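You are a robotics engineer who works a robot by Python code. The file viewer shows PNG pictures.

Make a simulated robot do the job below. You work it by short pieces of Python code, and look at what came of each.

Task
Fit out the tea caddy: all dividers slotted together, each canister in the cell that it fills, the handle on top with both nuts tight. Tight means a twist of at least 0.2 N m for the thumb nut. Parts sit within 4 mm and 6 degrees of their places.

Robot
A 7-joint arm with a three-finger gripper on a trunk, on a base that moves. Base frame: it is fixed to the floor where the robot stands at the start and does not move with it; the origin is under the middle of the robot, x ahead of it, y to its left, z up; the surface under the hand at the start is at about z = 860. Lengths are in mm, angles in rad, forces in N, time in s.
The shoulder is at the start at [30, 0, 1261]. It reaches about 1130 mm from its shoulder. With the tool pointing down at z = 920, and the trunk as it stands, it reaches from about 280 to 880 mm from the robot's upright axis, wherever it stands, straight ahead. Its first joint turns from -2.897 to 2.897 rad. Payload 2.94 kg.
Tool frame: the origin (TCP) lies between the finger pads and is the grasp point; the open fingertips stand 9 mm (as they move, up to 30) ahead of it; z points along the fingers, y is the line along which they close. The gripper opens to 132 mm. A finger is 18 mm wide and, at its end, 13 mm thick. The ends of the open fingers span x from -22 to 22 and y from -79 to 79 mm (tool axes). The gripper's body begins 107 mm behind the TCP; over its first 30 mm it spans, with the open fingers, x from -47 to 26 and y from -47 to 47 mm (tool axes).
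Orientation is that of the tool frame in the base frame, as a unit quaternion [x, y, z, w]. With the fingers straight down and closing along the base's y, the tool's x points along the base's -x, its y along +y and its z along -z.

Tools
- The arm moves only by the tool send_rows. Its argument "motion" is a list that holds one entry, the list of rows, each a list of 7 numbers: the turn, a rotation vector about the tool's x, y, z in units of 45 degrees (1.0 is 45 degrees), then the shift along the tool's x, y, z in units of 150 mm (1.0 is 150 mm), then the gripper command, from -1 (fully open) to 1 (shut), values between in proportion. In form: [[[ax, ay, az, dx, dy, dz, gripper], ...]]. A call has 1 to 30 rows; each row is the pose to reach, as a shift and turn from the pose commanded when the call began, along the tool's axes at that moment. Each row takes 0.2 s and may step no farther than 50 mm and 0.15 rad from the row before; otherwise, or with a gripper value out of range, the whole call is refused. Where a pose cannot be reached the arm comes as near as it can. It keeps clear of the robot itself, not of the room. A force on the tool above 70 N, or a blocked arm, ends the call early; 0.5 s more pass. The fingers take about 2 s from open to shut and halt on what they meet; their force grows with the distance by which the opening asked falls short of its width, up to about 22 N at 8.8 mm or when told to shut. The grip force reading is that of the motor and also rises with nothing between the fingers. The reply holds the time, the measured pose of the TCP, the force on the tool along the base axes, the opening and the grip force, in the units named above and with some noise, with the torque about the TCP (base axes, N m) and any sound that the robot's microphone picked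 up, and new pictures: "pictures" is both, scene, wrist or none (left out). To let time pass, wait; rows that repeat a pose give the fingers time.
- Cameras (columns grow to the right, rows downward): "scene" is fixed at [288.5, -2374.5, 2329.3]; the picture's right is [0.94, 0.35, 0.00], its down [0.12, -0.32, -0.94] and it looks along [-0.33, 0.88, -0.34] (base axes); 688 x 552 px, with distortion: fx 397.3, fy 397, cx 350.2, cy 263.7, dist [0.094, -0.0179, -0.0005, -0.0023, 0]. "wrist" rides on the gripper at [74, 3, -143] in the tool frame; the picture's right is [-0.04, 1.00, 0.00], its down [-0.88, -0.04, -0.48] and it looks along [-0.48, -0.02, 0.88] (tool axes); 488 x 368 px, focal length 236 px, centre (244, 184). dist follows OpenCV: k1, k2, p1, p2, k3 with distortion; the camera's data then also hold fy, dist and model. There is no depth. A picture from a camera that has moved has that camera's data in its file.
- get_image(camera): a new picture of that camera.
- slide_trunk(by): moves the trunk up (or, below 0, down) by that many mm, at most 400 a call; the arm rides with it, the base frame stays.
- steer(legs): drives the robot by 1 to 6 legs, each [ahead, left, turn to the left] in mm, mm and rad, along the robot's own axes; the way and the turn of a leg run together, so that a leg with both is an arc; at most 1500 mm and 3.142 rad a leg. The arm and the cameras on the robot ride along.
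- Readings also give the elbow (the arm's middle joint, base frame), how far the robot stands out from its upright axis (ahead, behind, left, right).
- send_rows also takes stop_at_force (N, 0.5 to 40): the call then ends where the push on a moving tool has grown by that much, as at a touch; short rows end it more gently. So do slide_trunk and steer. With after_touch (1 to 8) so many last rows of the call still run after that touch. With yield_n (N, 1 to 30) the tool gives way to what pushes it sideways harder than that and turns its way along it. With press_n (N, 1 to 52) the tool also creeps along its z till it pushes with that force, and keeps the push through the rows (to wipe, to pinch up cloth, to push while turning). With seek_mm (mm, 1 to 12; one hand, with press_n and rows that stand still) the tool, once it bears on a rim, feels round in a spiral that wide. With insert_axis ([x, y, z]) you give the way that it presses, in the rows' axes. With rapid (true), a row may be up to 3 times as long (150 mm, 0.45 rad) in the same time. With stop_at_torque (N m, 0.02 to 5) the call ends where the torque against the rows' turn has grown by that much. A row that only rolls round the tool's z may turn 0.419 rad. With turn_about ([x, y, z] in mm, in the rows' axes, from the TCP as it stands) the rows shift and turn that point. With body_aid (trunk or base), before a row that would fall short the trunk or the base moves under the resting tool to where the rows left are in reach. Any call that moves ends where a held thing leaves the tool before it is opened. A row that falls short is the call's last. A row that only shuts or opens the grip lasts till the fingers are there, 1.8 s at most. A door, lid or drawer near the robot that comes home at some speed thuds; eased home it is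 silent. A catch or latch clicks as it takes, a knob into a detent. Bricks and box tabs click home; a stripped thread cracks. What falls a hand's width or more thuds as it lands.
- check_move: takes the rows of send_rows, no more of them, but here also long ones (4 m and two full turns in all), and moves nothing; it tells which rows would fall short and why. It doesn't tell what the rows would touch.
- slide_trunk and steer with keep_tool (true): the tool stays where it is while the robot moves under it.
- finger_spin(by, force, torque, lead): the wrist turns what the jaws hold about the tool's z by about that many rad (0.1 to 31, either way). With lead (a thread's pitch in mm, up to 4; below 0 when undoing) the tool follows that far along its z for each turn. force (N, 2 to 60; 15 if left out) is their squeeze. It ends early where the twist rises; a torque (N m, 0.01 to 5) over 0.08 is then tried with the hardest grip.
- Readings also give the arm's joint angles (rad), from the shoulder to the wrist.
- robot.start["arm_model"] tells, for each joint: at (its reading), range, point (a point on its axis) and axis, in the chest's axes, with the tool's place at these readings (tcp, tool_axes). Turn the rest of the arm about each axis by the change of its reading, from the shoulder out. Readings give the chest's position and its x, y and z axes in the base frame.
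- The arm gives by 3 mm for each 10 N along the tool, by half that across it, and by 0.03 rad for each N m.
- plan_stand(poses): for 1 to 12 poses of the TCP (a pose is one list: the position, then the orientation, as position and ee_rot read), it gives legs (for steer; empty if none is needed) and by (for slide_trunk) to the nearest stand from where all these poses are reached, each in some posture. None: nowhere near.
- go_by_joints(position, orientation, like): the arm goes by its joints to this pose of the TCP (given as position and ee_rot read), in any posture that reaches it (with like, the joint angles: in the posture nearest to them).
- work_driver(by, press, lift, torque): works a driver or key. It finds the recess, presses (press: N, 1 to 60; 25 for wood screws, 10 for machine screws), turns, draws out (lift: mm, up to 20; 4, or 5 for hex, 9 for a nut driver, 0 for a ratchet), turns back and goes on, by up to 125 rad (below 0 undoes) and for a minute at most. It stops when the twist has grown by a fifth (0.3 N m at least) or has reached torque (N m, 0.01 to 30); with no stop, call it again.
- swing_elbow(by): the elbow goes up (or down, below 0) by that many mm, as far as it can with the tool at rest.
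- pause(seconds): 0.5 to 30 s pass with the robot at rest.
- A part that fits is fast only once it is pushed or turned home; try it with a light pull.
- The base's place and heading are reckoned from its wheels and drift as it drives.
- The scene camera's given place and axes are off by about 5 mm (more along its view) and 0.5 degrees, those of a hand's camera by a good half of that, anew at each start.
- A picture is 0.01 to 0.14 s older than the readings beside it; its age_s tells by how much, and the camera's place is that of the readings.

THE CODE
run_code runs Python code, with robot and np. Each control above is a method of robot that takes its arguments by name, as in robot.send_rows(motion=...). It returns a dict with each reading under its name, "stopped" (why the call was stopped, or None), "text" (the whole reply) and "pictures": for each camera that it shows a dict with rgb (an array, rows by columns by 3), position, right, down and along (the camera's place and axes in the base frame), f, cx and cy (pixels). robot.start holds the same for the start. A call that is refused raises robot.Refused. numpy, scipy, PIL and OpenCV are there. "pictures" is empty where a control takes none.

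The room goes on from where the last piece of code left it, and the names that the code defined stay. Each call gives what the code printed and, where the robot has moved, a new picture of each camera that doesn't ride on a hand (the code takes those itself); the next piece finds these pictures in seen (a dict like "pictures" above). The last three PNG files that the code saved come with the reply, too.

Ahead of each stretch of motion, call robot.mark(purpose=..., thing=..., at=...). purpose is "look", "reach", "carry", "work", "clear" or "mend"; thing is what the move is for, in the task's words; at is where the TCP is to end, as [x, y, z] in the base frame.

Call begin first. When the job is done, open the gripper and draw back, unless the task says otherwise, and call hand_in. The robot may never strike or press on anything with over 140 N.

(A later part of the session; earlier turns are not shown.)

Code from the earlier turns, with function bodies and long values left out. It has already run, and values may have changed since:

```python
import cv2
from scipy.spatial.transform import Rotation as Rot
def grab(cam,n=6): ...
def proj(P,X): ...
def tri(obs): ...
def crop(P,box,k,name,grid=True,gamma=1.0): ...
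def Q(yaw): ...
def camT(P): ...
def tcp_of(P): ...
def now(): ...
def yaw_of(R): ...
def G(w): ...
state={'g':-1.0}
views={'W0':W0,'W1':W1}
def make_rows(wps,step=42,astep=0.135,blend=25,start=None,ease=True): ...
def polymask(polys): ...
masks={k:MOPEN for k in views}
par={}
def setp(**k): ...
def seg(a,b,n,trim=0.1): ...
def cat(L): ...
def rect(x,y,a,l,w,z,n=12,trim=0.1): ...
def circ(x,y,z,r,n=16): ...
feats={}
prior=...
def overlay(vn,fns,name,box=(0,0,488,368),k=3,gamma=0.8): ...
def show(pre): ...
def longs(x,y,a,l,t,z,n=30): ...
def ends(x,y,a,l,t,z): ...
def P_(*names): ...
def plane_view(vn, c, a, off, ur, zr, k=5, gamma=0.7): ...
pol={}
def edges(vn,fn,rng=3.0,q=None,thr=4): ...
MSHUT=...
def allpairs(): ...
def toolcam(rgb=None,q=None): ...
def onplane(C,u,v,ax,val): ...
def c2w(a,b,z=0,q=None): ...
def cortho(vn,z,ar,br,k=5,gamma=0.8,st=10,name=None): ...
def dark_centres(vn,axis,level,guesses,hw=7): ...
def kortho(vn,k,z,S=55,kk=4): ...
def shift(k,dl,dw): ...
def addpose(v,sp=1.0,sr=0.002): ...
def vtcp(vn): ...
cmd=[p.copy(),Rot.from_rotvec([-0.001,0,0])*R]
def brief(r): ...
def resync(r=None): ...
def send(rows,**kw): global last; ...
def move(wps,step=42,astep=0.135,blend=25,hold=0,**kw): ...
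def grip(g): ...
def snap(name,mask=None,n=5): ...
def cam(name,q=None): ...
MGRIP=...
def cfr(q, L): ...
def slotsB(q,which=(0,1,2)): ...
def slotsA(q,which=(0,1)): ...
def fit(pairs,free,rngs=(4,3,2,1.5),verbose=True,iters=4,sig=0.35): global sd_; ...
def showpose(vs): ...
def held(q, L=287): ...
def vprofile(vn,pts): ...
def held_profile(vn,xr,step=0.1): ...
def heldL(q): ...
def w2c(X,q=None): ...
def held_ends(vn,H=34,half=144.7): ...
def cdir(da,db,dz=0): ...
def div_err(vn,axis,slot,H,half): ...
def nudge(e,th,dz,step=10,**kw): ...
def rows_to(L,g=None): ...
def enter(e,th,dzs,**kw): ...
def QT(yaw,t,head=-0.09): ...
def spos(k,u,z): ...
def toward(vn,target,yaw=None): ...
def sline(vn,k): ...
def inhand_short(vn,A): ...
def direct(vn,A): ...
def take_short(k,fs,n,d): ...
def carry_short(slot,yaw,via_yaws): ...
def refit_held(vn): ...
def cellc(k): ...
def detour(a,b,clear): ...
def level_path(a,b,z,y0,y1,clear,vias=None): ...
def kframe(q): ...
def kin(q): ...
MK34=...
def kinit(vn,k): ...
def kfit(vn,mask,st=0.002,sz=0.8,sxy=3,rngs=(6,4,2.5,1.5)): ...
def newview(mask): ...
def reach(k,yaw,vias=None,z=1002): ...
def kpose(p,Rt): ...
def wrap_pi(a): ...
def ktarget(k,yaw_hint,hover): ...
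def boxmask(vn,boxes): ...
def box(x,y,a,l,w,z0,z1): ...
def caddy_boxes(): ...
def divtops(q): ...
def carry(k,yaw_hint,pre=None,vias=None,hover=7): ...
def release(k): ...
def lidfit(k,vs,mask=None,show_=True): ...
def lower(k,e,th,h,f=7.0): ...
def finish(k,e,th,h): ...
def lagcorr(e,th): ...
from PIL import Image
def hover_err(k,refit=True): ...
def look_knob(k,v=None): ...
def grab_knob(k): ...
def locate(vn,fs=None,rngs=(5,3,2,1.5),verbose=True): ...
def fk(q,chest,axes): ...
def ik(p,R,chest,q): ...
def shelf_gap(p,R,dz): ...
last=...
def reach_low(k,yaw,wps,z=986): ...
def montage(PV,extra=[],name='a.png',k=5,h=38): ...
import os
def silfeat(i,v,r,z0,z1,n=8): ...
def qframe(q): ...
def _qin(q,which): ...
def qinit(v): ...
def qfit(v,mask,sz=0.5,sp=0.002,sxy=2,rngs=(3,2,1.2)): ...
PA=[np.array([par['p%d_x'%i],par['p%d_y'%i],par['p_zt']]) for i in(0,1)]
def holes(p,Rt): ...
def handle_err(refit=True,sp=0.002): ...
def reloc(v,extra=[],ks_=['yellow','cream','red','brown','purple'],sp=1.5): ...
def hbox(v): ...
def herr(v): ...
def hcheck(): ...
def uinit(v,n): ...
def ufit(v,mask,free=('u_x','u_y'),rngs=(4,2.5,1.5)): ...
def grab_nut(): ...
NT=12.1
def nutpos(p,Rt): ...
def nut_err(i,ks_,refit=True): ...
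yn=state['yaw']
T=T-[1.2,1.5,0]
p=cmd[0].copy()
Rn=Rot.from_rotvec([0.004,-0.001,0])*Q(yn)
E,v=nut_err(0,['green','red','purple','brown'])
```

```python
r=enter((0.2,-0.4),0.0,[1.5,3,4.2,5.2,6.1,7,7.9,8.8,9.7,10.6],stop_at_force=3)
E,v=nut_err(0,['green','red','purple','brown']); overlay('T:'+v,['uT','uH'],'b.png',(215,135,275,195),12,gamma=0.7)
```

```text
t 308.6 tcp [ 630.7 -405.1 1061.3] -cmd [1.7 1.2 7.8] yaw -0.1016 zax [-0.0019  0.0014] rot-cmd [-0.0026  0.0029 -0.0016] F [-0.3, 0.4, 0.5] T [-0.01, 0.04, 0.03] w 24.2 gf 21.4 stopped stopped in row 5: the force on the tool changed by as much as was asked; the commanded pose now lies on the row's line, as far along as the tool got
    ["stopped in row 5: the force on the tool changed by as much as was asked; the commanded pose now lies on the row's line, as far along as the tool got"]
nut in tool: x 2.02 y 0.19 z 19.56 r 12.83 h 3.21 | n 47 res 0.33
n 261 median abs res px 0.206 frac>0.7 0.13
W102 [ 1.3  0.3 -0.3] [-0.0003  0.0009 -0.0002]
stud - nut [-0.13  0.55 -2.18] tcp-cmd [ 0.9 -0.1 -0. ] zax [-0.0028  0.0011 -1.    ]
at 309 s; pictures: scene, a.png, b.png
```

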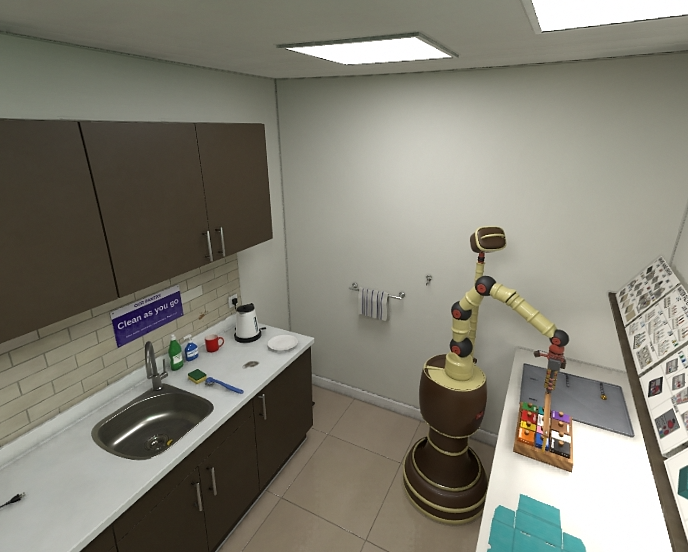

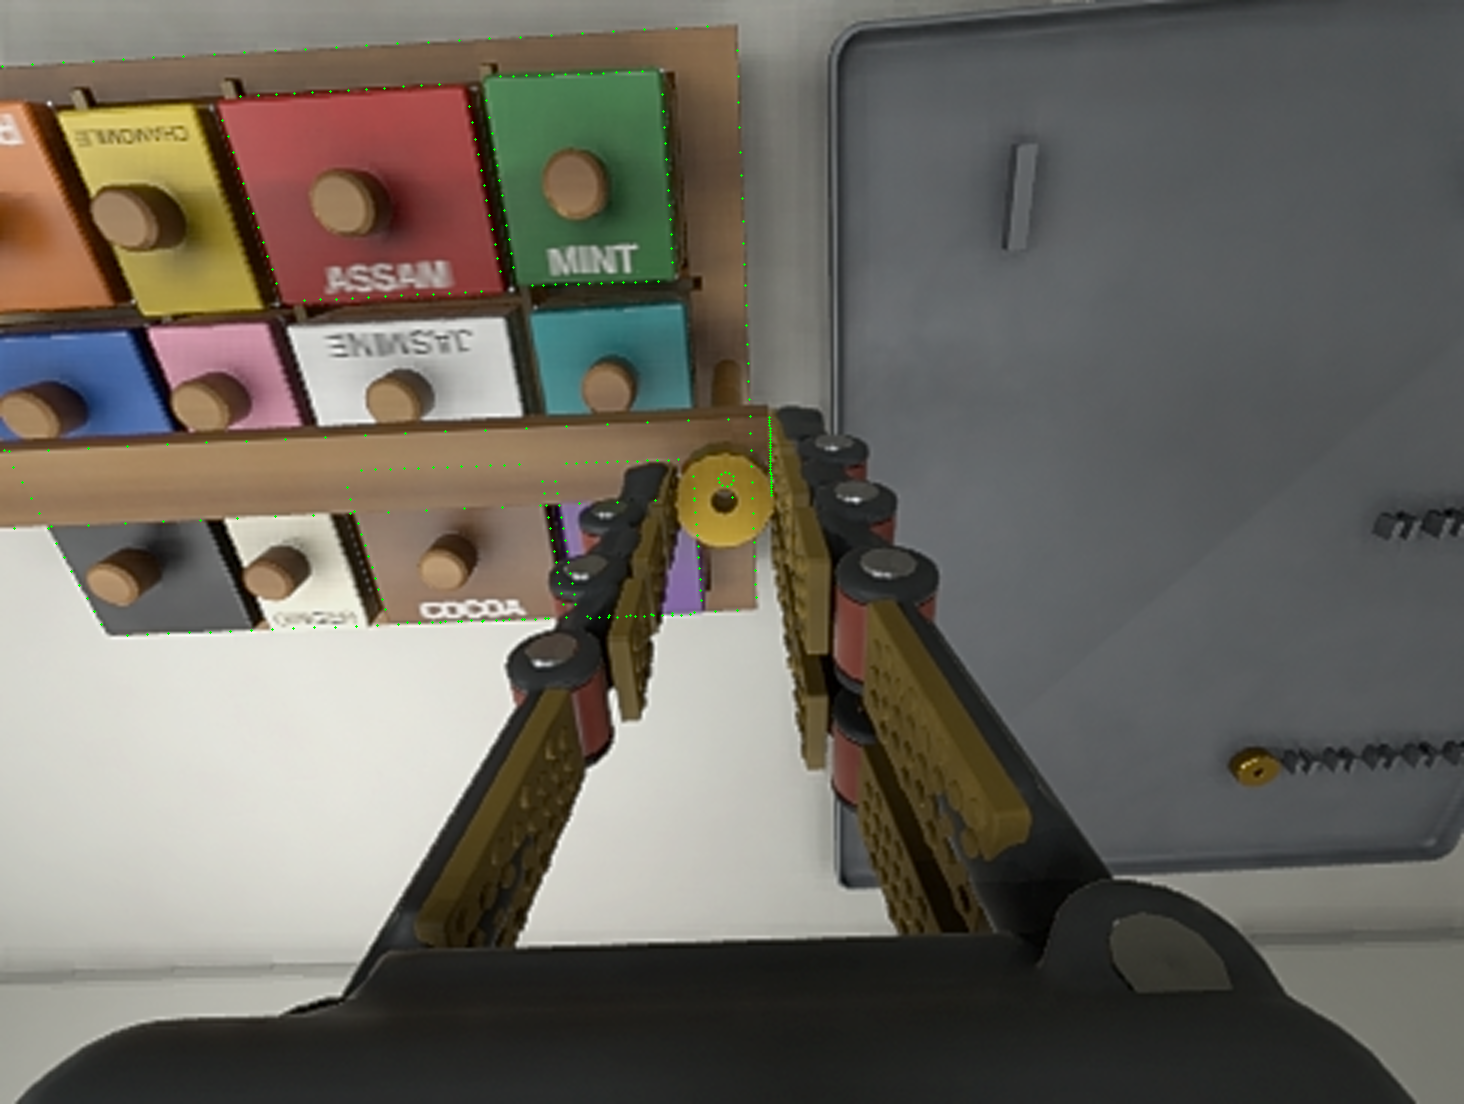

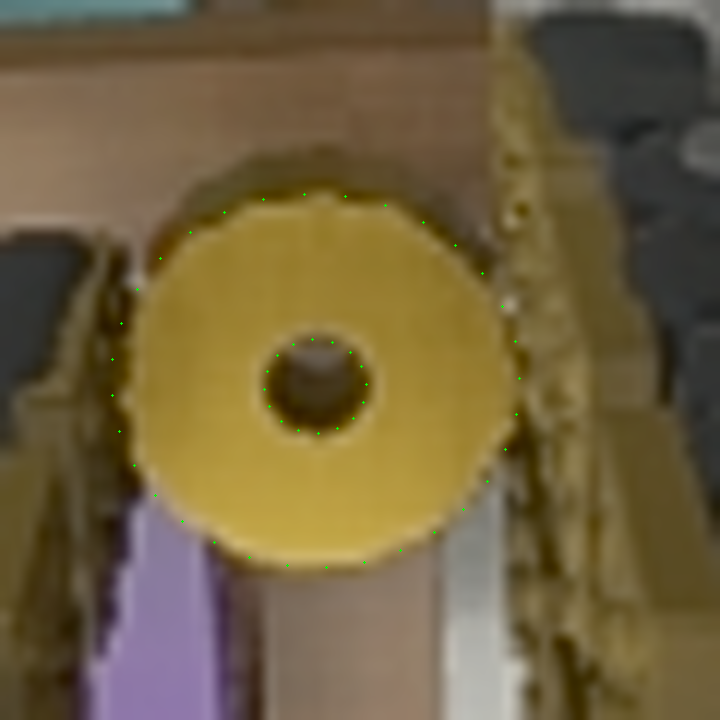

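```python
def nframe(q): return Rot.from_rotvec([q['ux_a'],q['uy_a'],0]),np.array([q['u_x'],q['u_y'],q['u_z']])
def ncirc(q,z,r,t):
    R,c=nframe(q); X=np.c_[r*np.cos(t),r*np.sin(t),0*t+z]; T=np.c_[-np.sin(t),np.cos(t),0*t]; N=np.c_[np.cos(t),np.sin(t),0*t]
    return R.apply(X)+c,R.apply(T),R.apply(N)
tt=np.r_[np.linspace(-1.15,1.15,24),np.pi+np.linspace(-1.1,1.1,24)]
feats['vT']=lambda q:ncirc(q,0,q['u_r'],tt); feats['vS']=lambda q:ncirc(q,0,q['u_r'],np.r_[np.pi/2+np.linspace(-.3,.3,6),-np.pi/2+np.linspace(-.3,.3,6)])
feats['vH']=lambda q:ncirc(q,0,q['u_h'],np.arange(16)*np.pi/8); feats['vB']=lambda q:ncirc(q,q['u_t'],q['u_r'],np.linspace(-0.7,0.7,16))
pol['vT']=[1,1,-1]; pol['vS']=[1,1,0]; pol['vH']=[-1,-1,0.5]; pol['vB']=[-1,-1,-1]
big=grab('wrist',16); views['W102b']=big; masks['T:W102b']=MGRIP*0
for vv,z0 in(('W99',26.3),('W100',19.5)):
    setp(ux_a=0,uy_a=0,u_t=9.5,u_z=z0,u_x=-1 if vv=='W99' else .6,u_y=1.4 if vv=='W99' else .1); masks['T:'+vv]=MGRIP*0
    R=fit([('T:'+vv,f) for f in('vT','vS','vH','vB')],['u_x','u_y','u_r','u_h','u_t'],rngs=(1.5,1.2,1.0),verbose=False); print(vv,{k:round(par[k],2) for k in['u_x','u_y','u_r','u_h','u_t']},{k[1]:(len(x),np.median(abs(x)).round(2)) for k,x in R.items()})
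for k in('u_z','ux_a','uy_a','u_x','u_y'): prior.pop(k,None)
for vv in('W101','W102b'):
  for rr in(12.83,12.6):
    setp(ux_a=0,uy_a=0,u_z=22,u_x=.9,u_y=.2,u_r=rr,u_h=3.2+12.83-rr)
    R=fit([('T:'+vv,f) for f in('vT','vS','vH','vB')],['u_x','u_y','u_z','uy_a'],rngs=(1.5,1.2,1.0),verbose=False); print(vv,rr,{k:(round(par[k],3),round(sd_[k],3)) for k in['u_x','u_y','u_z','uy_a']},{k[1]:(len(x),np.median(abs(x)).round(2)) for k,x in R.items()})
overlay('T:W102b',['vT','vS','vH','vB'],'a.png',(215,135,275,195),15,gamma=0.7)
```

```text
W99 {'u_x': -0.81, 'u_y': 1.4, 'u_r': 12.82, 'u_h': 3.17, 'u_t': 10.3} {'vT': (48, np.float64(0.09)), 'vS': (12, np.float64(0.15)), 'vH': (16, np.float64(0.06)), 'vB': (16, np.float64(0.1))}
W100 {'u_x': 0.71, 'u_y': 0.11, 'u_r': 12.83, 'u_h': 3.2, 'u_t': 10.14} {'vT': (48, np.float64(0.09)), 'vS': (12, np.float64(0.22)), 'vH': (16, np.float64(0.05)), 'vB': (15, np.float64(0.18))}
W101 12.83 {'u_x': (-0.169, np.float64(0.235)), 'u_y': (0.045, np.float64(0.063)), 'u_z': (24.306, np.float64(0.564)), 'uy_a': (-0.029, np.float64(0.011))} {'vT': (48, np.float64(0.15)), 'vS': (12, np.float64(0.33)), 'vH': (16, np.float64(0.17)), 'vB': (16, np.float64(0.11))}
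W101 12.6 {'u_x': (0.944, np.float64(0.233)), 'u_y': (0.16, np.float64(0.06)), 'u_z': (21.962, np.float64(0.563)), 'uy_a': (-0.038, np.float64(0.011))} {'vT': (48, np.float64(0.16)), 'vS': (12, np.float64(0.29)), 'vH': (16, np.float64(0.18)), 'vB': (16, np.float64(0.14))}
W102b 12.83 {'u_x': (-0.122, np.float64(0.253)), 'u_y': (0.031, np.float64(0.065)), 'u_z': (24.222, np.float64(0.603)), 'uy_a': (-0.029, np.float64(0.012))} {'vT': (48, np.float64(0.16)), 'vS': (12, np.float64(0.33)), 'vH': (16, np.float64(0.17)), 'vB': (16, np.float64(0.15))}
W102b 12.6 {'u_x': (1.011, np.float64(0.25)), 'u_y': (0.149, np.float64(0.062)), 'u_z': (21.765, np.float64(0.598)), 'uy_a': (-0.033, np.float64(0.012))} {'vT': (48, np.float64(0.15)), 'vS': (12, np.float64(0.32)), 'vH': (16, np.float64(0.18)), 'vB': (16, np.float64(0.17))}
at 309 s; pictures: a.png
```

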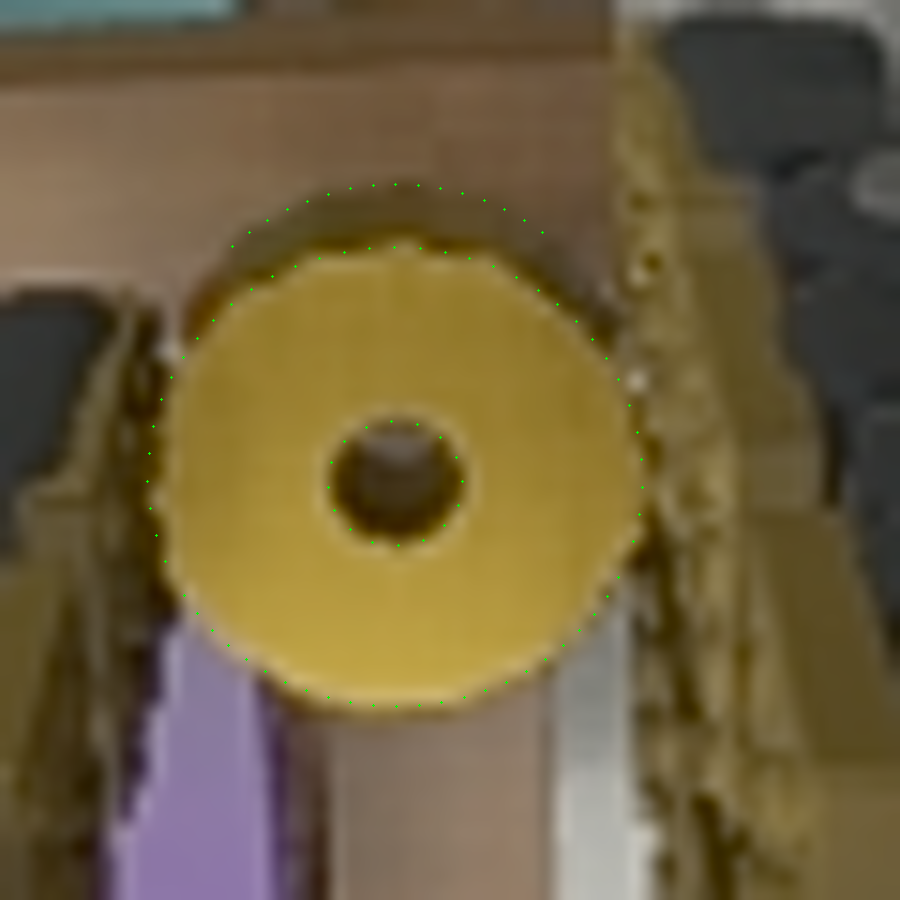

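```python
setp(u_x=0.9,u_y=0.16,u_z=22.0,u_r=12.6,u_h=3.4,uy_a=-0.035,ux_a=0)
def nutpos(p,Rt):
    R,c=nframe(par); return p+Rt.apply(R.apply([0,0,NT])+c)
def vfit(v,free=('u_x','u_y','u_z','uy_a'),rngs=(2,1.5,1.0)):
    masks['T:'+v]=MGRIP*0
    prior['u_x']=(par['u_x'],0.25); prior['u_z']=(par['u_z'],3); prior['uy_a']=(par['uy_a'],0.05)
    R=fit([('T:'+v,f) for f in('vT','vS','vH','vB')],list(free),rngs=rngs,verbose=False)
    print('nut in tool',{k:round(par[k],3) for k in free},'res %.2f'%np.median(abs(np.concatenate(list(R.values())))))
def nut_err(i,ks_,refit=True):
    v=newview(MSHUT)
    if refit: vfit(v)
    p,Rt=vtcp(v); c=nutpos(p,Rt)
    hb=box(par['c_x'],par['c_y'],par['c_a'],27,334,1000,1013)
    masks[v]=MSHUT|MK34|boxmask(v,[hb,box(c[0],c[1],0,27,27,c[2],c[2]+13)]+caddy_boxes()[:2])
    ks=addpose(v,1.5,0.0012); prior[ks[2]]=(0,1.0)
    fit([(v,'coutD')]+[(v,'L'+k) for k in ks_],ks,rngs=(3,2,1.5,1.0),verbose=False)
    p,Rt=vtcp(v); E=w2c(PA[i])[0]-w2c(nutpos(p,Rt))[0]
    print(v,'stud - nut',E.round(2),'stud - axis',(w2c(PA[i])[0]-w2c(p+Rt.apply([0,0,28]))[0])[:2].round(2),'tcp z %.2f'%p[2],'tcp-cmd',(p-cmd[0]).round(1),'zax',Rt.apply([0,0,1]).round(4))
    overlay(v,['cout','tip%d'%i]+['L'+k for k in ks_],'a.png'); overlay('T:'+v,['vT','vH','vB'],'b.png',(215,135,275,195),12,gamma=0.7)
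    return E,v
K0=['green','red','purple','brown']
E,v=nut_err(0,K0)
R_=cmd[1]; rows=rows_to([(cmd[0]+cdir(E[0]*s,E[1]*s,0),R_) for s in(0.5,1,1,1,1)])
r=send(rows,press_n=3); print(r['text'])
E,v=nut_err(0,K0)
```

```text
nut in tool {'u_x': 0.945, 'u_y': 0.15, 'u_z': 21.927, 'uy_a': -0.035} res 0.16
W103 stud - nut [-1.61  0.58  0.2 ] stud - axis [-2.16  0.74] tcp z 1061.30 tcp-cmd [ 0.9 -0.1 -0. ] zax [-0.0028  0.0011 -1.    ]
t 309.9 tcp [ 629.3 -403.8 1056. ] -cmd [ 0.2  0.6 -5.4] yaw -0.1029 zax [0.0004 0.0014] rot-cmd [-0.     -0.0023 -0.0013] F [-0.2, 0.2, -1.0] T [-0.03, 0.02, -0.01] w 24.2 gf 21.6 stopped None
    ['mean force: [-0.22, -0.19, -0.3]']
clock: 309.9
position: [629.3, -403.4, 1055.7]
ee_rot: [0.051, 0.999, 0.001, 0.0]
ft_force: [-0.2, 0.2, -1.0]
mean force: [-0.22, -0.19, -0.3]
ft_torque: [-0.03, 0.02, -0.01]
gripper_width: 24.2
grasp_force: 21.6
joint angles: [-0.15, -0.098, 0.482, 1.693, 0.002, 1.061, -0.29]
elbow: [272.9, -258.7, 1490.7]
joints allow a turn about the tool's z of: [3.142, -2.618]
trunk travel left (down, up): [-141.0, 399.0]
robot x, y, heading: [152.6, -205.1, -0.536]
stands out: [564.0, 298.0, 274.0, 270.0]
chest position: [157.1, -205.7, 1075.6]
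chest axes: [[0.858, -0.5136, -0.0035], [0.5136, 0.858, -0.0013], [0.0037, -0.0007, 1.0]]
nut in tool {'u_x': 0.938, 'u_y': 0.139, 'u_z': 21.872, 'uy_a': -0.039} res 0.18
W104 stud - nut [-0.19  0.14  5.64] stud - axis [-0.67  0.29] tcp z 1055.80 tcp-cmd [ 0.8 -0.9 -0.2] zax [-8.e-04  2.e-03 -1.e+00]
at 310 s; pictures: scene, a.png, b.png
```

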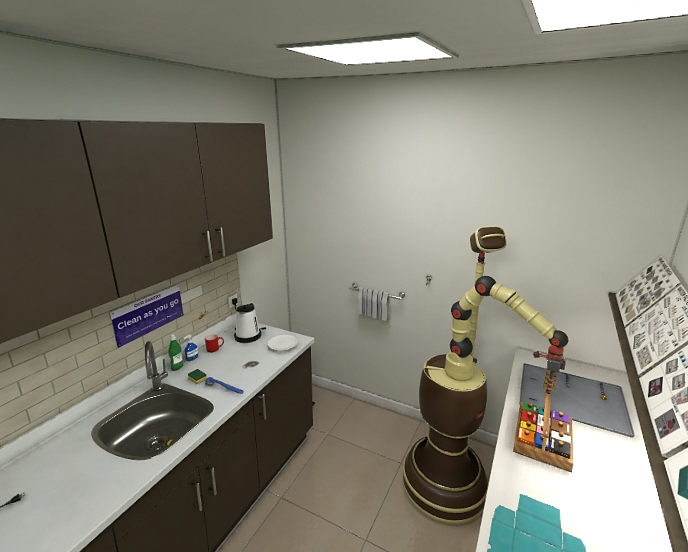

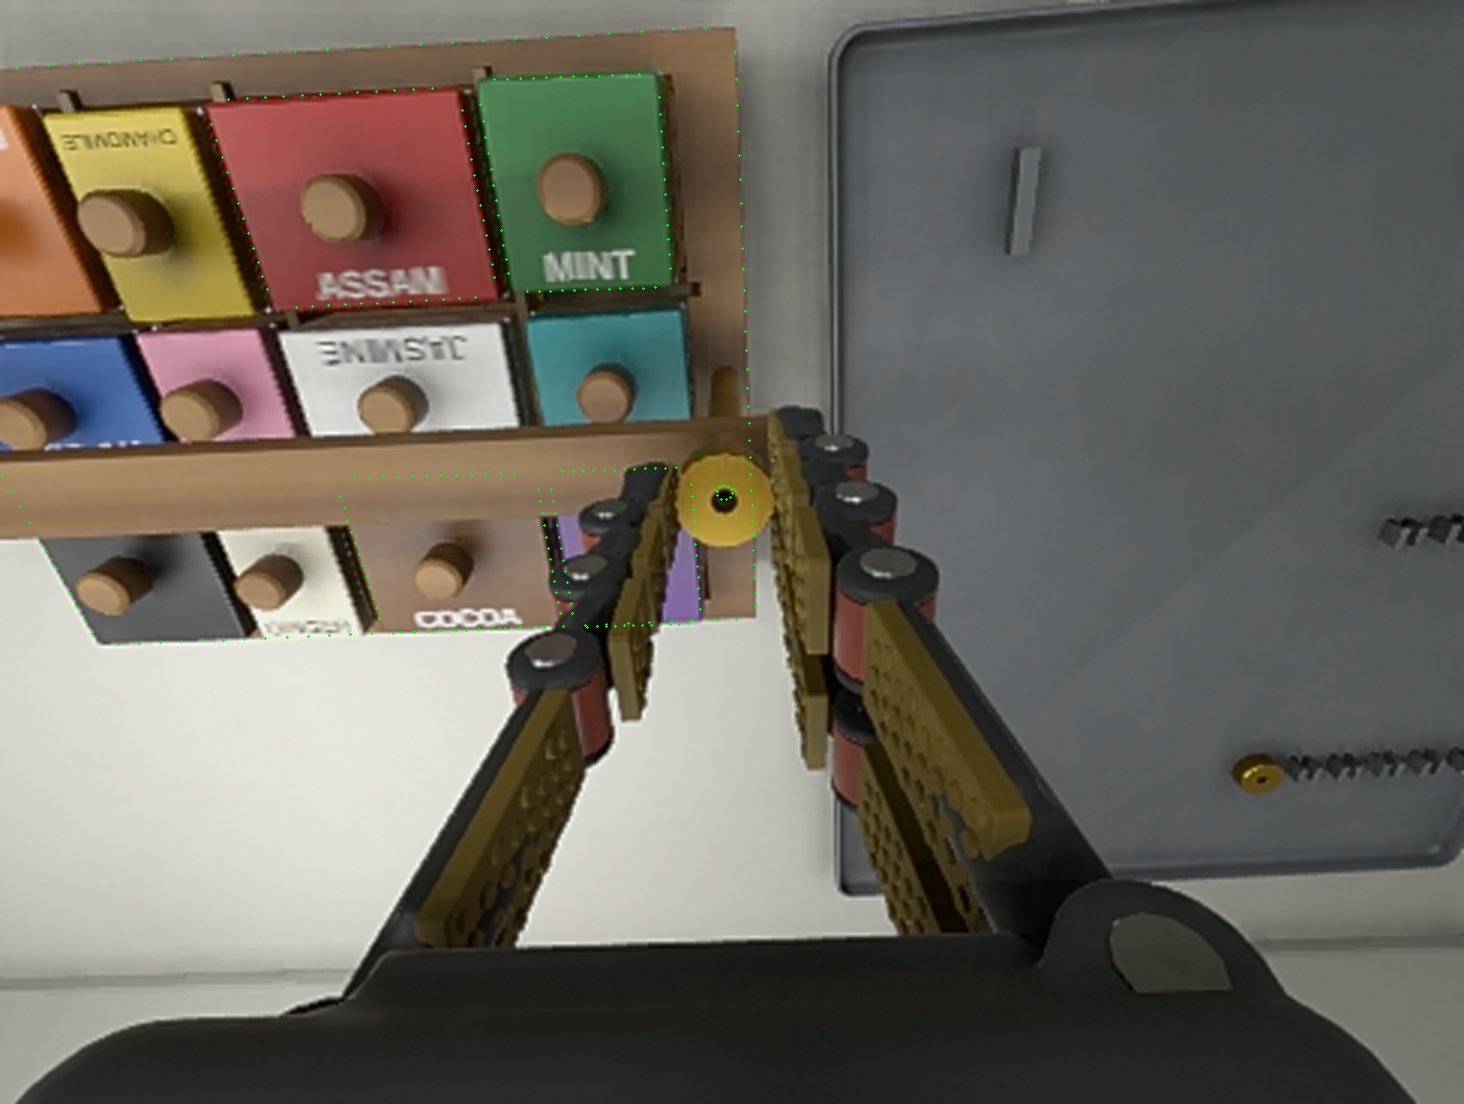

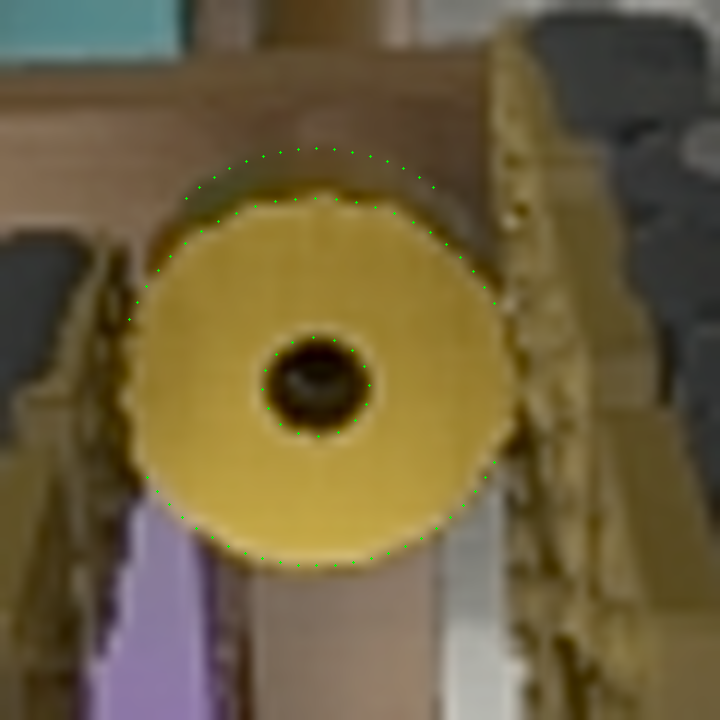

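```python
r=enter((-0.2,0.1),0.0,list(np.arange(1,9.1,1.0)),stop_at_force=3)
E,v=nut_err(0,K0)
```

```text
t 311.7 tcp [ 630.7 -403.7 1051.9] -cmd [ 1.6 -0.1  4.9] yaw -0.1027 zax [ 0.0013 -0.0019] rot-cmd [-0.0033 -0.0009  0.0003] F [0.4, -4.9, -1.2] T [-0.03, -0.01, -0.02] w 24.2 gf 22.2 stopped stopped in row 7: the force on the tool changed by as much as was asked; the commanded pose now lies on the row's line, as far along as the tool got
    ["stopped in row 7: the force on the tool changed by as much as was asked; the commanded pose now lies on the row's line, as far along as the tool got"]
nut in tool {'u_x': 0.855, 'u_y': 0.135, 'u_z': 21.951, 'uy_a': -0.014} res 0.15
W105 stud - nut [-0.39  0.45 10.68] stud - axis [-1.08  0.59] tcp z 1050.85 tcp-cmd [-0.3 -1.2 -1. ] zax [-3.e-04 -3.e-04 -1.e+00]
at 312 s; pictures: scene, a.png, b.png
```

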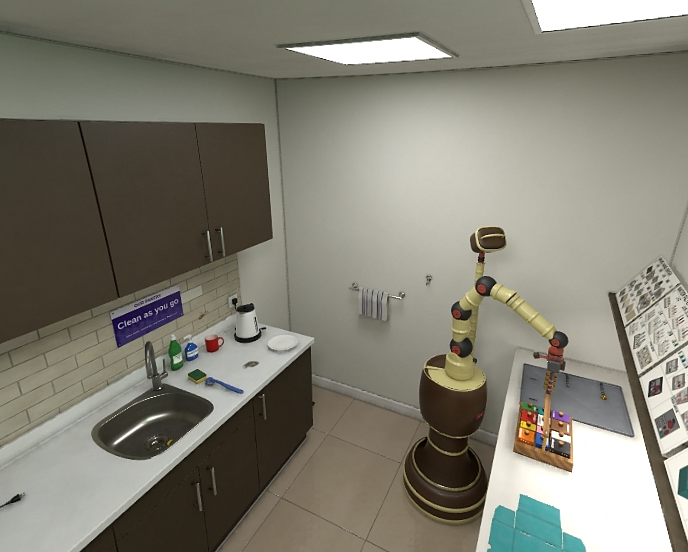

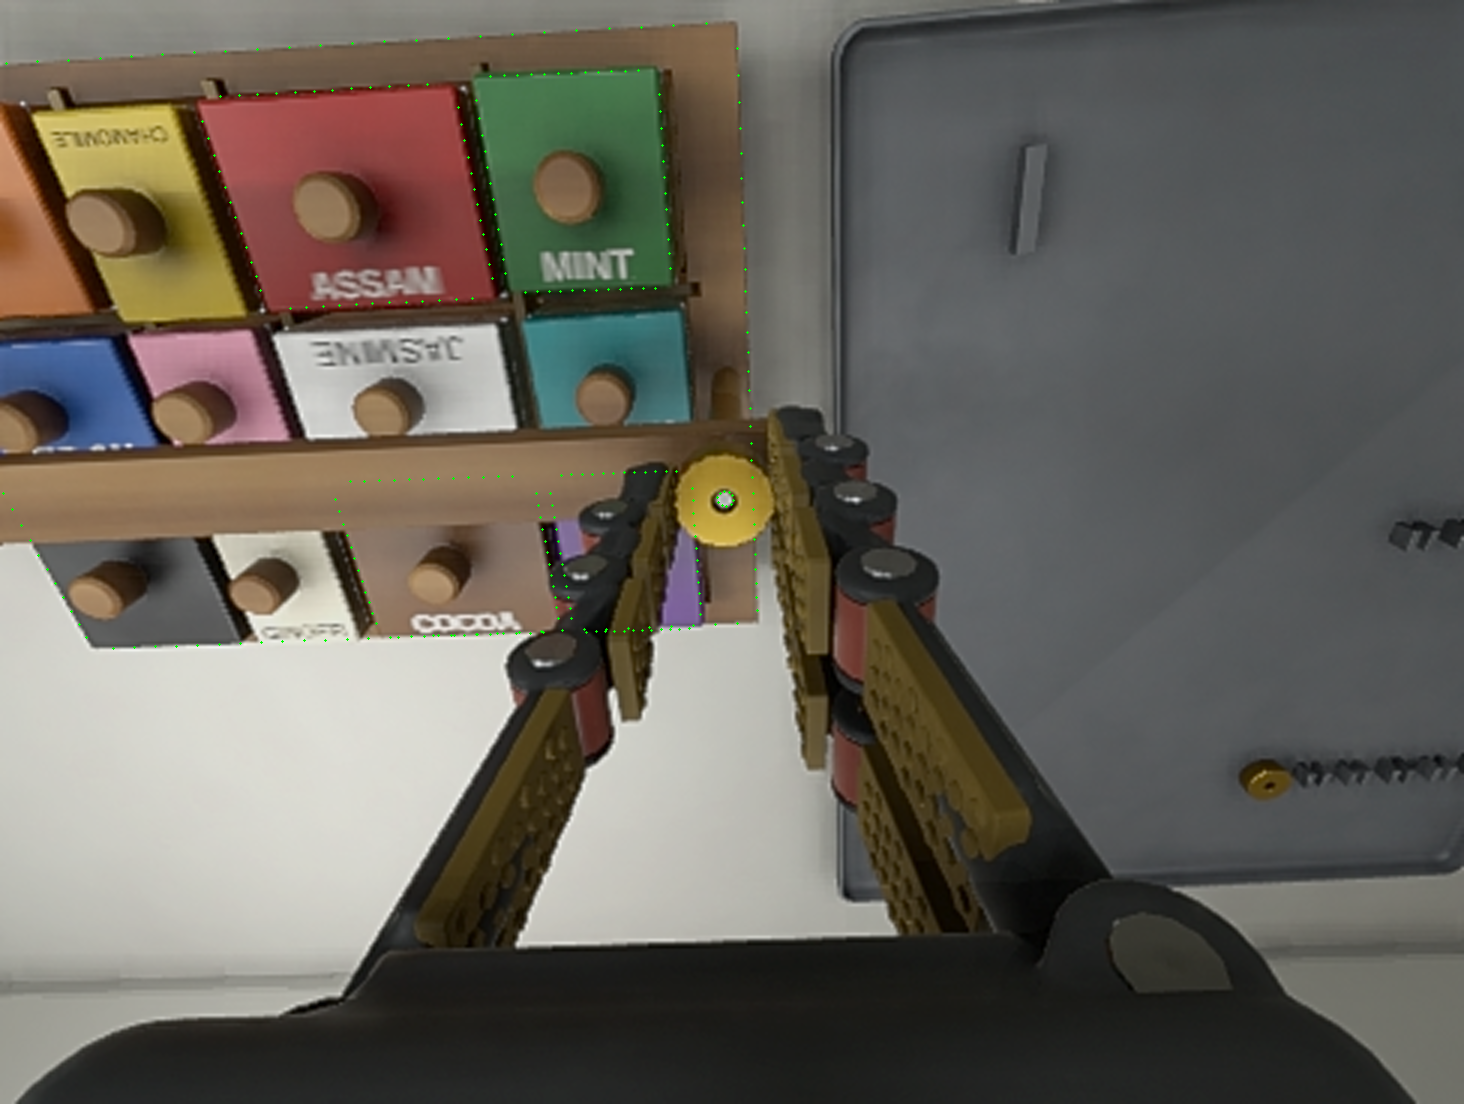

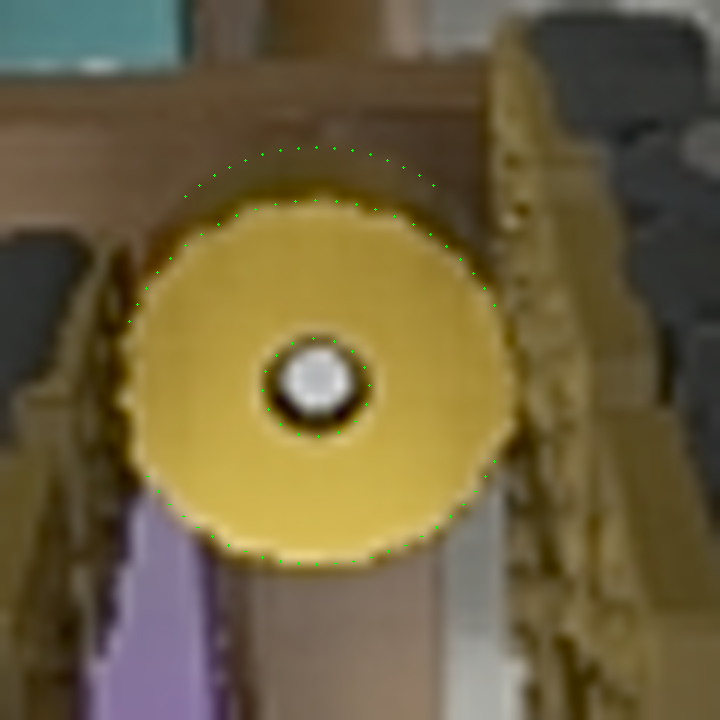

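```python
robot.mark(purpose='work',thing='thumb nut',at=[629,-404,1046])
r=enter((-0.7,-0.6),0.0,[0.0])
r=robot.finger_spin(by=31,force=15,torque=0.3,lead=1.0); print(r['text']); last=r; resync(r)
v=newview(MK34); crop(views[v],(0,0,488,368),3,'a.png'); crop(views[v],(205,125,285,205),10,'b.png')
```

```text
t 312.1 tcp [ 630.7 -403.8 1051.9] -cmd [0.8 0.5 0. ] yaw -0.1024 zax [ 0.0028 -0.0007] rot-cmd [ 0.0012 -0.0015  0.0003] F [3.3, 0.1, -1.0] T [-0.02, -0.04, -0.01] w 24.2 gf 22.0 stopped None
clock: 370.5
position: [630.1, -403.6, 1050.2]
ee_rot: [0.994, 0.109, 0.004, 0.0]
ft_force: [0.6, 1.1, 0.1]
mean force: [0.51, -0.26, -0.57]
ft_torque: [0.01, -0.04, 0.03]
gripper_width: 37.9
grasp_force: 0.0
joint angles: [-0.15, -0.08, 0.457, 1.726, 0.003, 1.026, 2.531]
elbow: [277.0, -260.6, 1493.8]
trunk travel left (down, up): [-141.0, 399.0]
robot x, y, heading: [152.6, -205.1, -0.536]
stands out: [589.0, 298.0, 274.0, 270.0]
chest position: [156.8, -207.2, 1076.4]
chest axes: [[0.858, -0.5136, -0.0034], [0.5136, 0.858, -0.0013], [0.0036, -0.0006, 1.0]]
fingers rolled: 18.5
strokes: 7
at 371 s; pictures: scene, a.png, b.png
```

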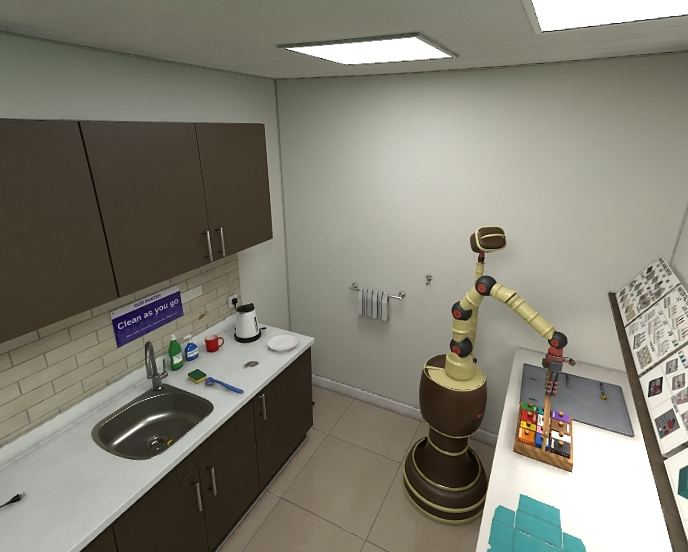

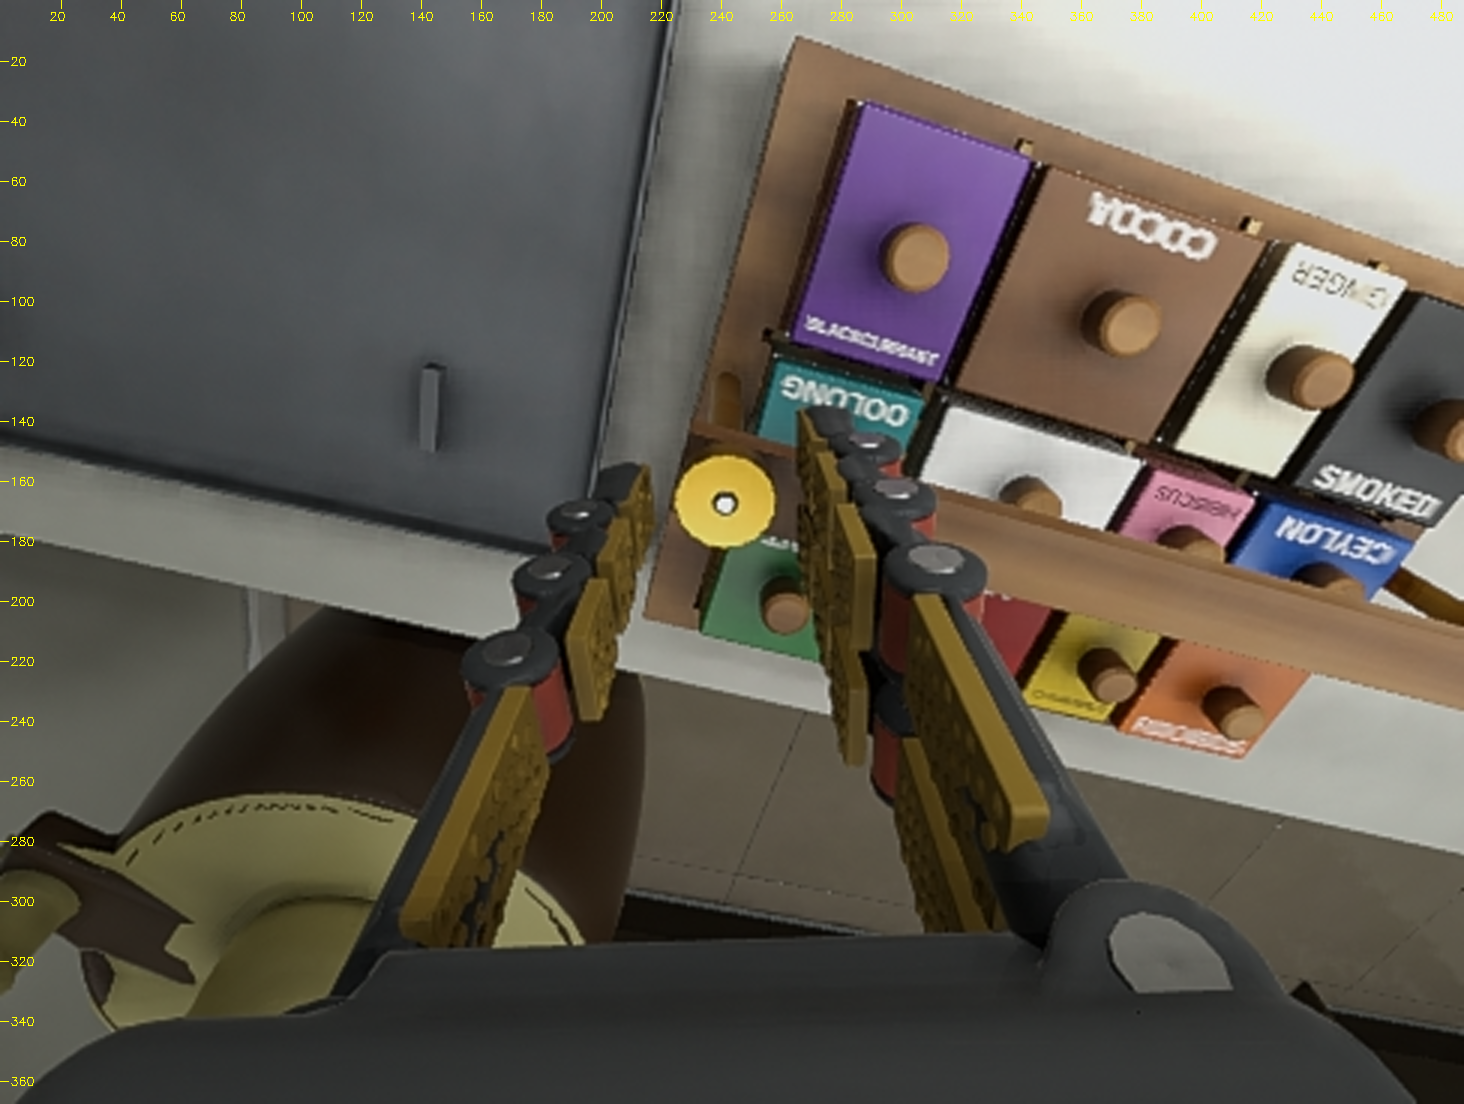

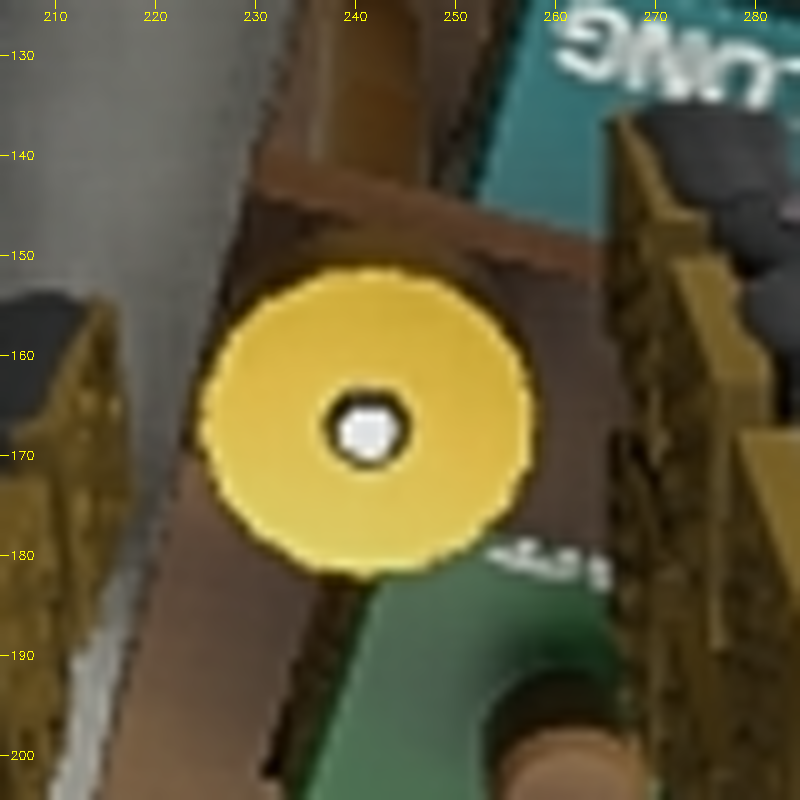

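```python
print(r['stopped'])
def nut_height(v,i,ks_):
    hb=box(par['c_x'],par['c_y'],par['c_a'],27,334,1000,1013); c=PA[i]
    masks[v]=MSHUT|MK34|boxmask(v,[hb,box(c[0],c[1],0,27,27,1012,1030)]+caddy_boxes()[:2]); masks[v]=cv2.dilate(masks[v].astype(np.uint8),np.ones((5,5),np.uint8))
    ks=addpose(v,1.5,0.0015); prior[ks[2]]=(0,1.0)
    fit([(v,'coutD')]+[(v,'L'+k) for k in ks_],ks,rngs=(3,2,1.5,1.0),verbose=False); showpose([v])
    p,Rt=vtcp(v); s=Rt.inv().apply(PA[i]-p); print('stud tip in tool',s.round(2),'tcp z %.1f'%p[2])
    masks['T:'+v]=MGRIP*0; setp(t_x=s[0],t_y=s[1],t_z=s[2]); feats['tT']=lambda q:circ(q['t_x'],q['t_y'],q['t_z'],2.0,12); pol['tT']=[1,1,1]
    fit([('T:'+v,'tT')],['t_x','t_y'],rngs=(2.5,1.5,1),verbose=False)
    setp(u_x=par['t_x'],u_y=par['t_y'],u_z=s[2]+1,ux_a=0,uy_a=0); prior.pop('u_z',None)
    fit([('T:'+v,'vT'),('T:'+v,'vS')],['u_z'],rngs=(2.5,1.5,1),verbose=False)
    print('tip seen at %.2f %.2f; stud stands %.2f over the nut; nut top z %.1f'%(par['t_x'],par['t_y'],par['u_z']-s[2],par['p_zt']-(par['u_z']-s[2])))
    overlay('T:'+v,['vT','vS','tT'],'b.png',(205,125,285,205),10,gamma=0.7); overlay(v,['cout']+['L'+k for k in ks_],'a.png')
nut_height(v,0,['purple','brown','cream'])
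r=robot.finger_spin(by=31,force=15,torque=0.3,lead=1.0); print(r['text'],r['stopped']); last=r; resync(r)
v=newview(MK34); nut_height(v,0,['purple','brown','cream','green','red'])
```

```text
None
W106 [ 1.7 -0.4 -1.2] [-0.0017  0.0008 -0.0032]
stud tip in tool [-0.41  0.68 19.6 ] tcp z 1047.1
tip seen at 1.15 0.48; stud stands 1.09 over the nut; nut top z 1026.4
clock: 414.5
position: [629.6, -405.7, 1045.7]
ee_rot: [0.503, 0.865, 0.005, -0.001]
ft_force: [-0.4, 0.6, -1.4]
mean force: [-0.61, -0.09, -0.3]
ft_torque: [0.01, -0.03, -0.01]
gripper_width: 37.0
grasp_force: 0.1
joint angles: [-0.143, -0.072, 0.452, 1.724, 0.012, 1.033, 0.649]
elbow: [272.9, -259.7, 1493.1]
trunk travel left (down, up): [-141.0, 399.0]
robot x, y, heading: [152.6, -205.1, -0.536]
stands out: [566.0, 298.0, 274.0, 270.0]
chest position: [156.8, -207.2, 1076.4]
chest axes: [[0.858, -0.5136, -0.0035], [0.5136, 0.858, -0.0013], [0.0037, -0.0006, 1.0]]
fingers rolled: 7.226
strokes: 5
stopped: it turns too hard, or the strokes slip, at about 0.28 N m it turns too hard, or the strokes slip, at about 0.28 N m
W107 [ 0.2 -0.2 -0.4] [-0.0022 -0.0005  0.0002]
stud tip in tool [ 1.38  0.68 19.32] tcp z 1046.8
tip seen at 1.52 0.98; stud stands 1.86 over the nut; nut top z 1025.6
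at 415 s; pictures: scene, b.png, a.png
```

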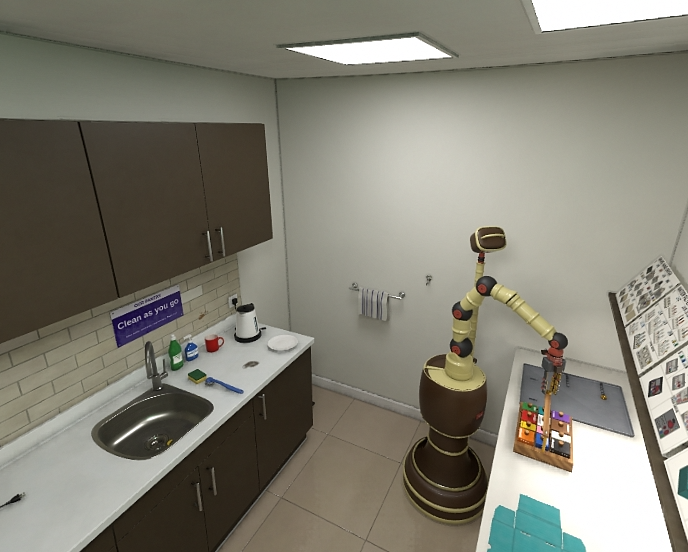

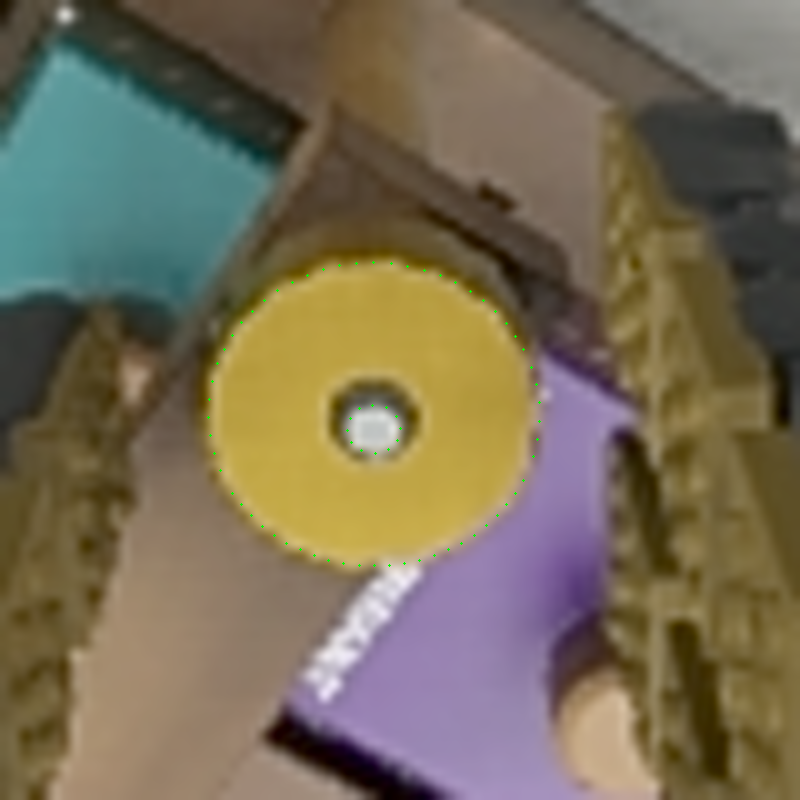

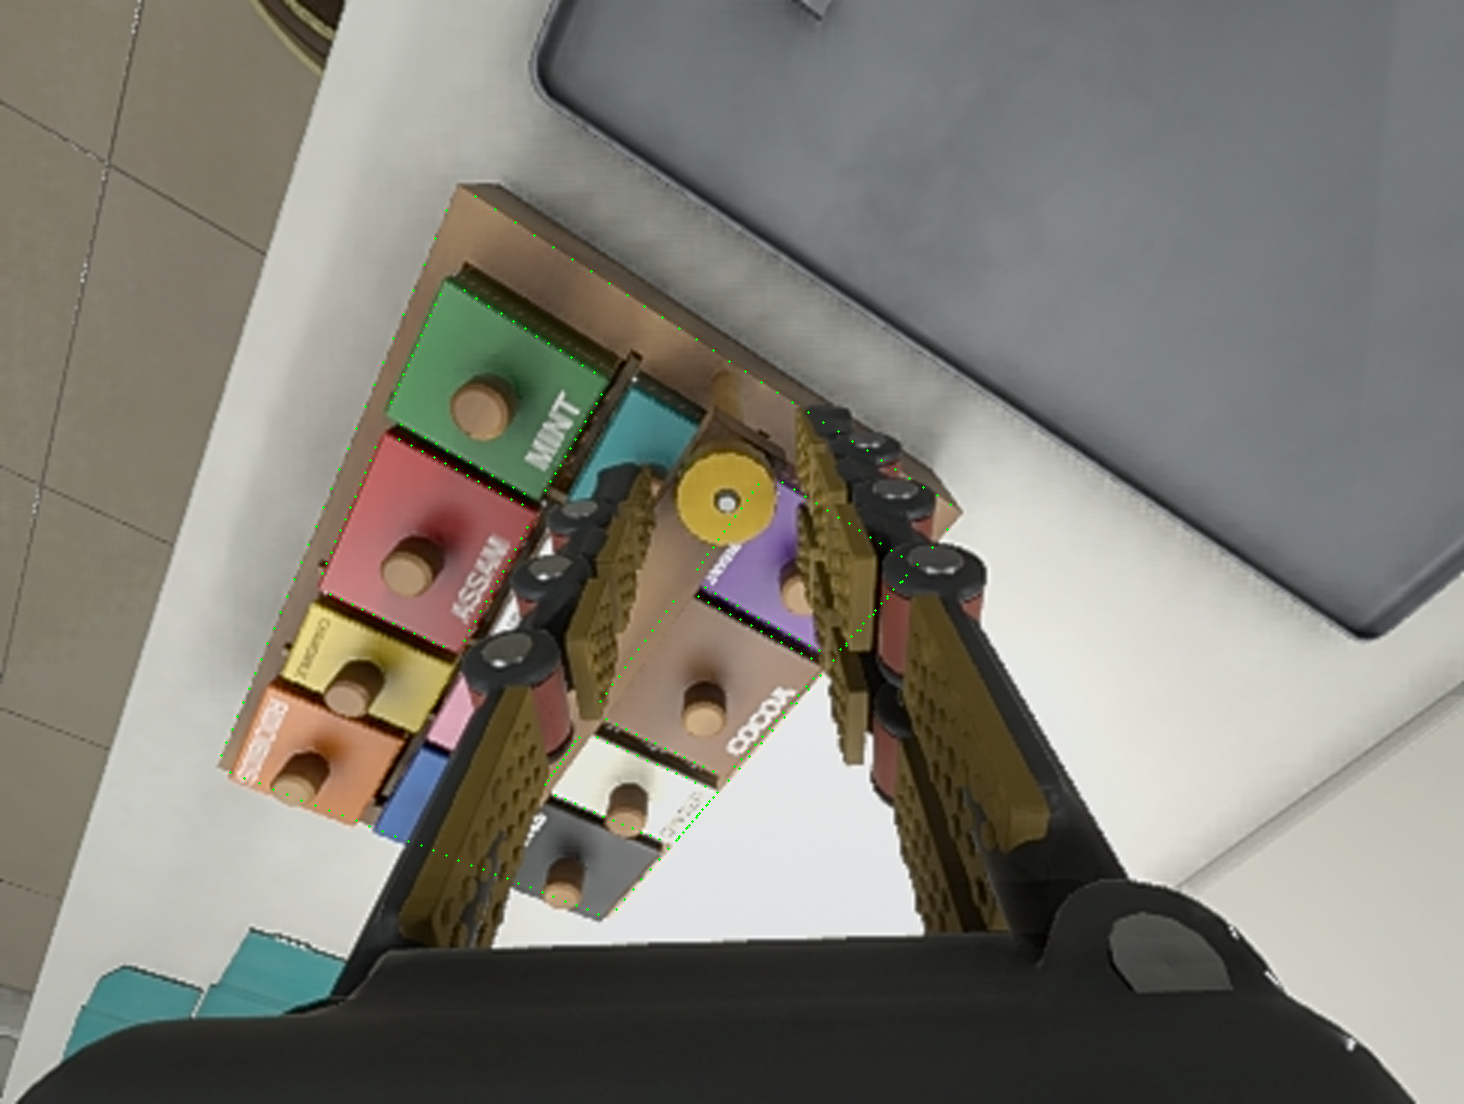

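```python
def top(v,box,z,k=8):
    x0,x1,y0,y1=box; X,Y=np.meshgrid(np.arange(x0,x1,1/k),np.arange(y1,y0,-1/k)); uv=proj(cam(v),np.c_[X.ravel(),Y.ravel(),np.full(X.size,z)]).reshape(*X.shape,2).astype(np.float32)
    a=cv2.remap(cam(v)['rgb'],uv[...,0],uv[...,1],cv2.INTER_CUBIC); a=(255*(a/255.)**0.6).astype(np.uint8).copy()
    for x in range(x0,x1,10): cv2.line(a,((x-x0)*k,0),((x-x0)*k,12),(255,255,0),1); cv2.putText(a,str(x),((x-x0)*k,25),0,0.4,(255,255,0))
    for y in range(y1,y0,-10): cv2.line(a,(0,(y1-y)*k),(12,(y1-y)*k),(255,255,0),1); cv2.putText(a,str(y),(14,(y1-y)*k+4),0,0.4,(255,255,0))
    return a
Image.fromarray(np.concatenate([top(v_,(900,980,-140,-40),876.5) for v_ in('W84','W77')],1)).save('a.png')
```

```text
at 415 s; pictures: a.png
```

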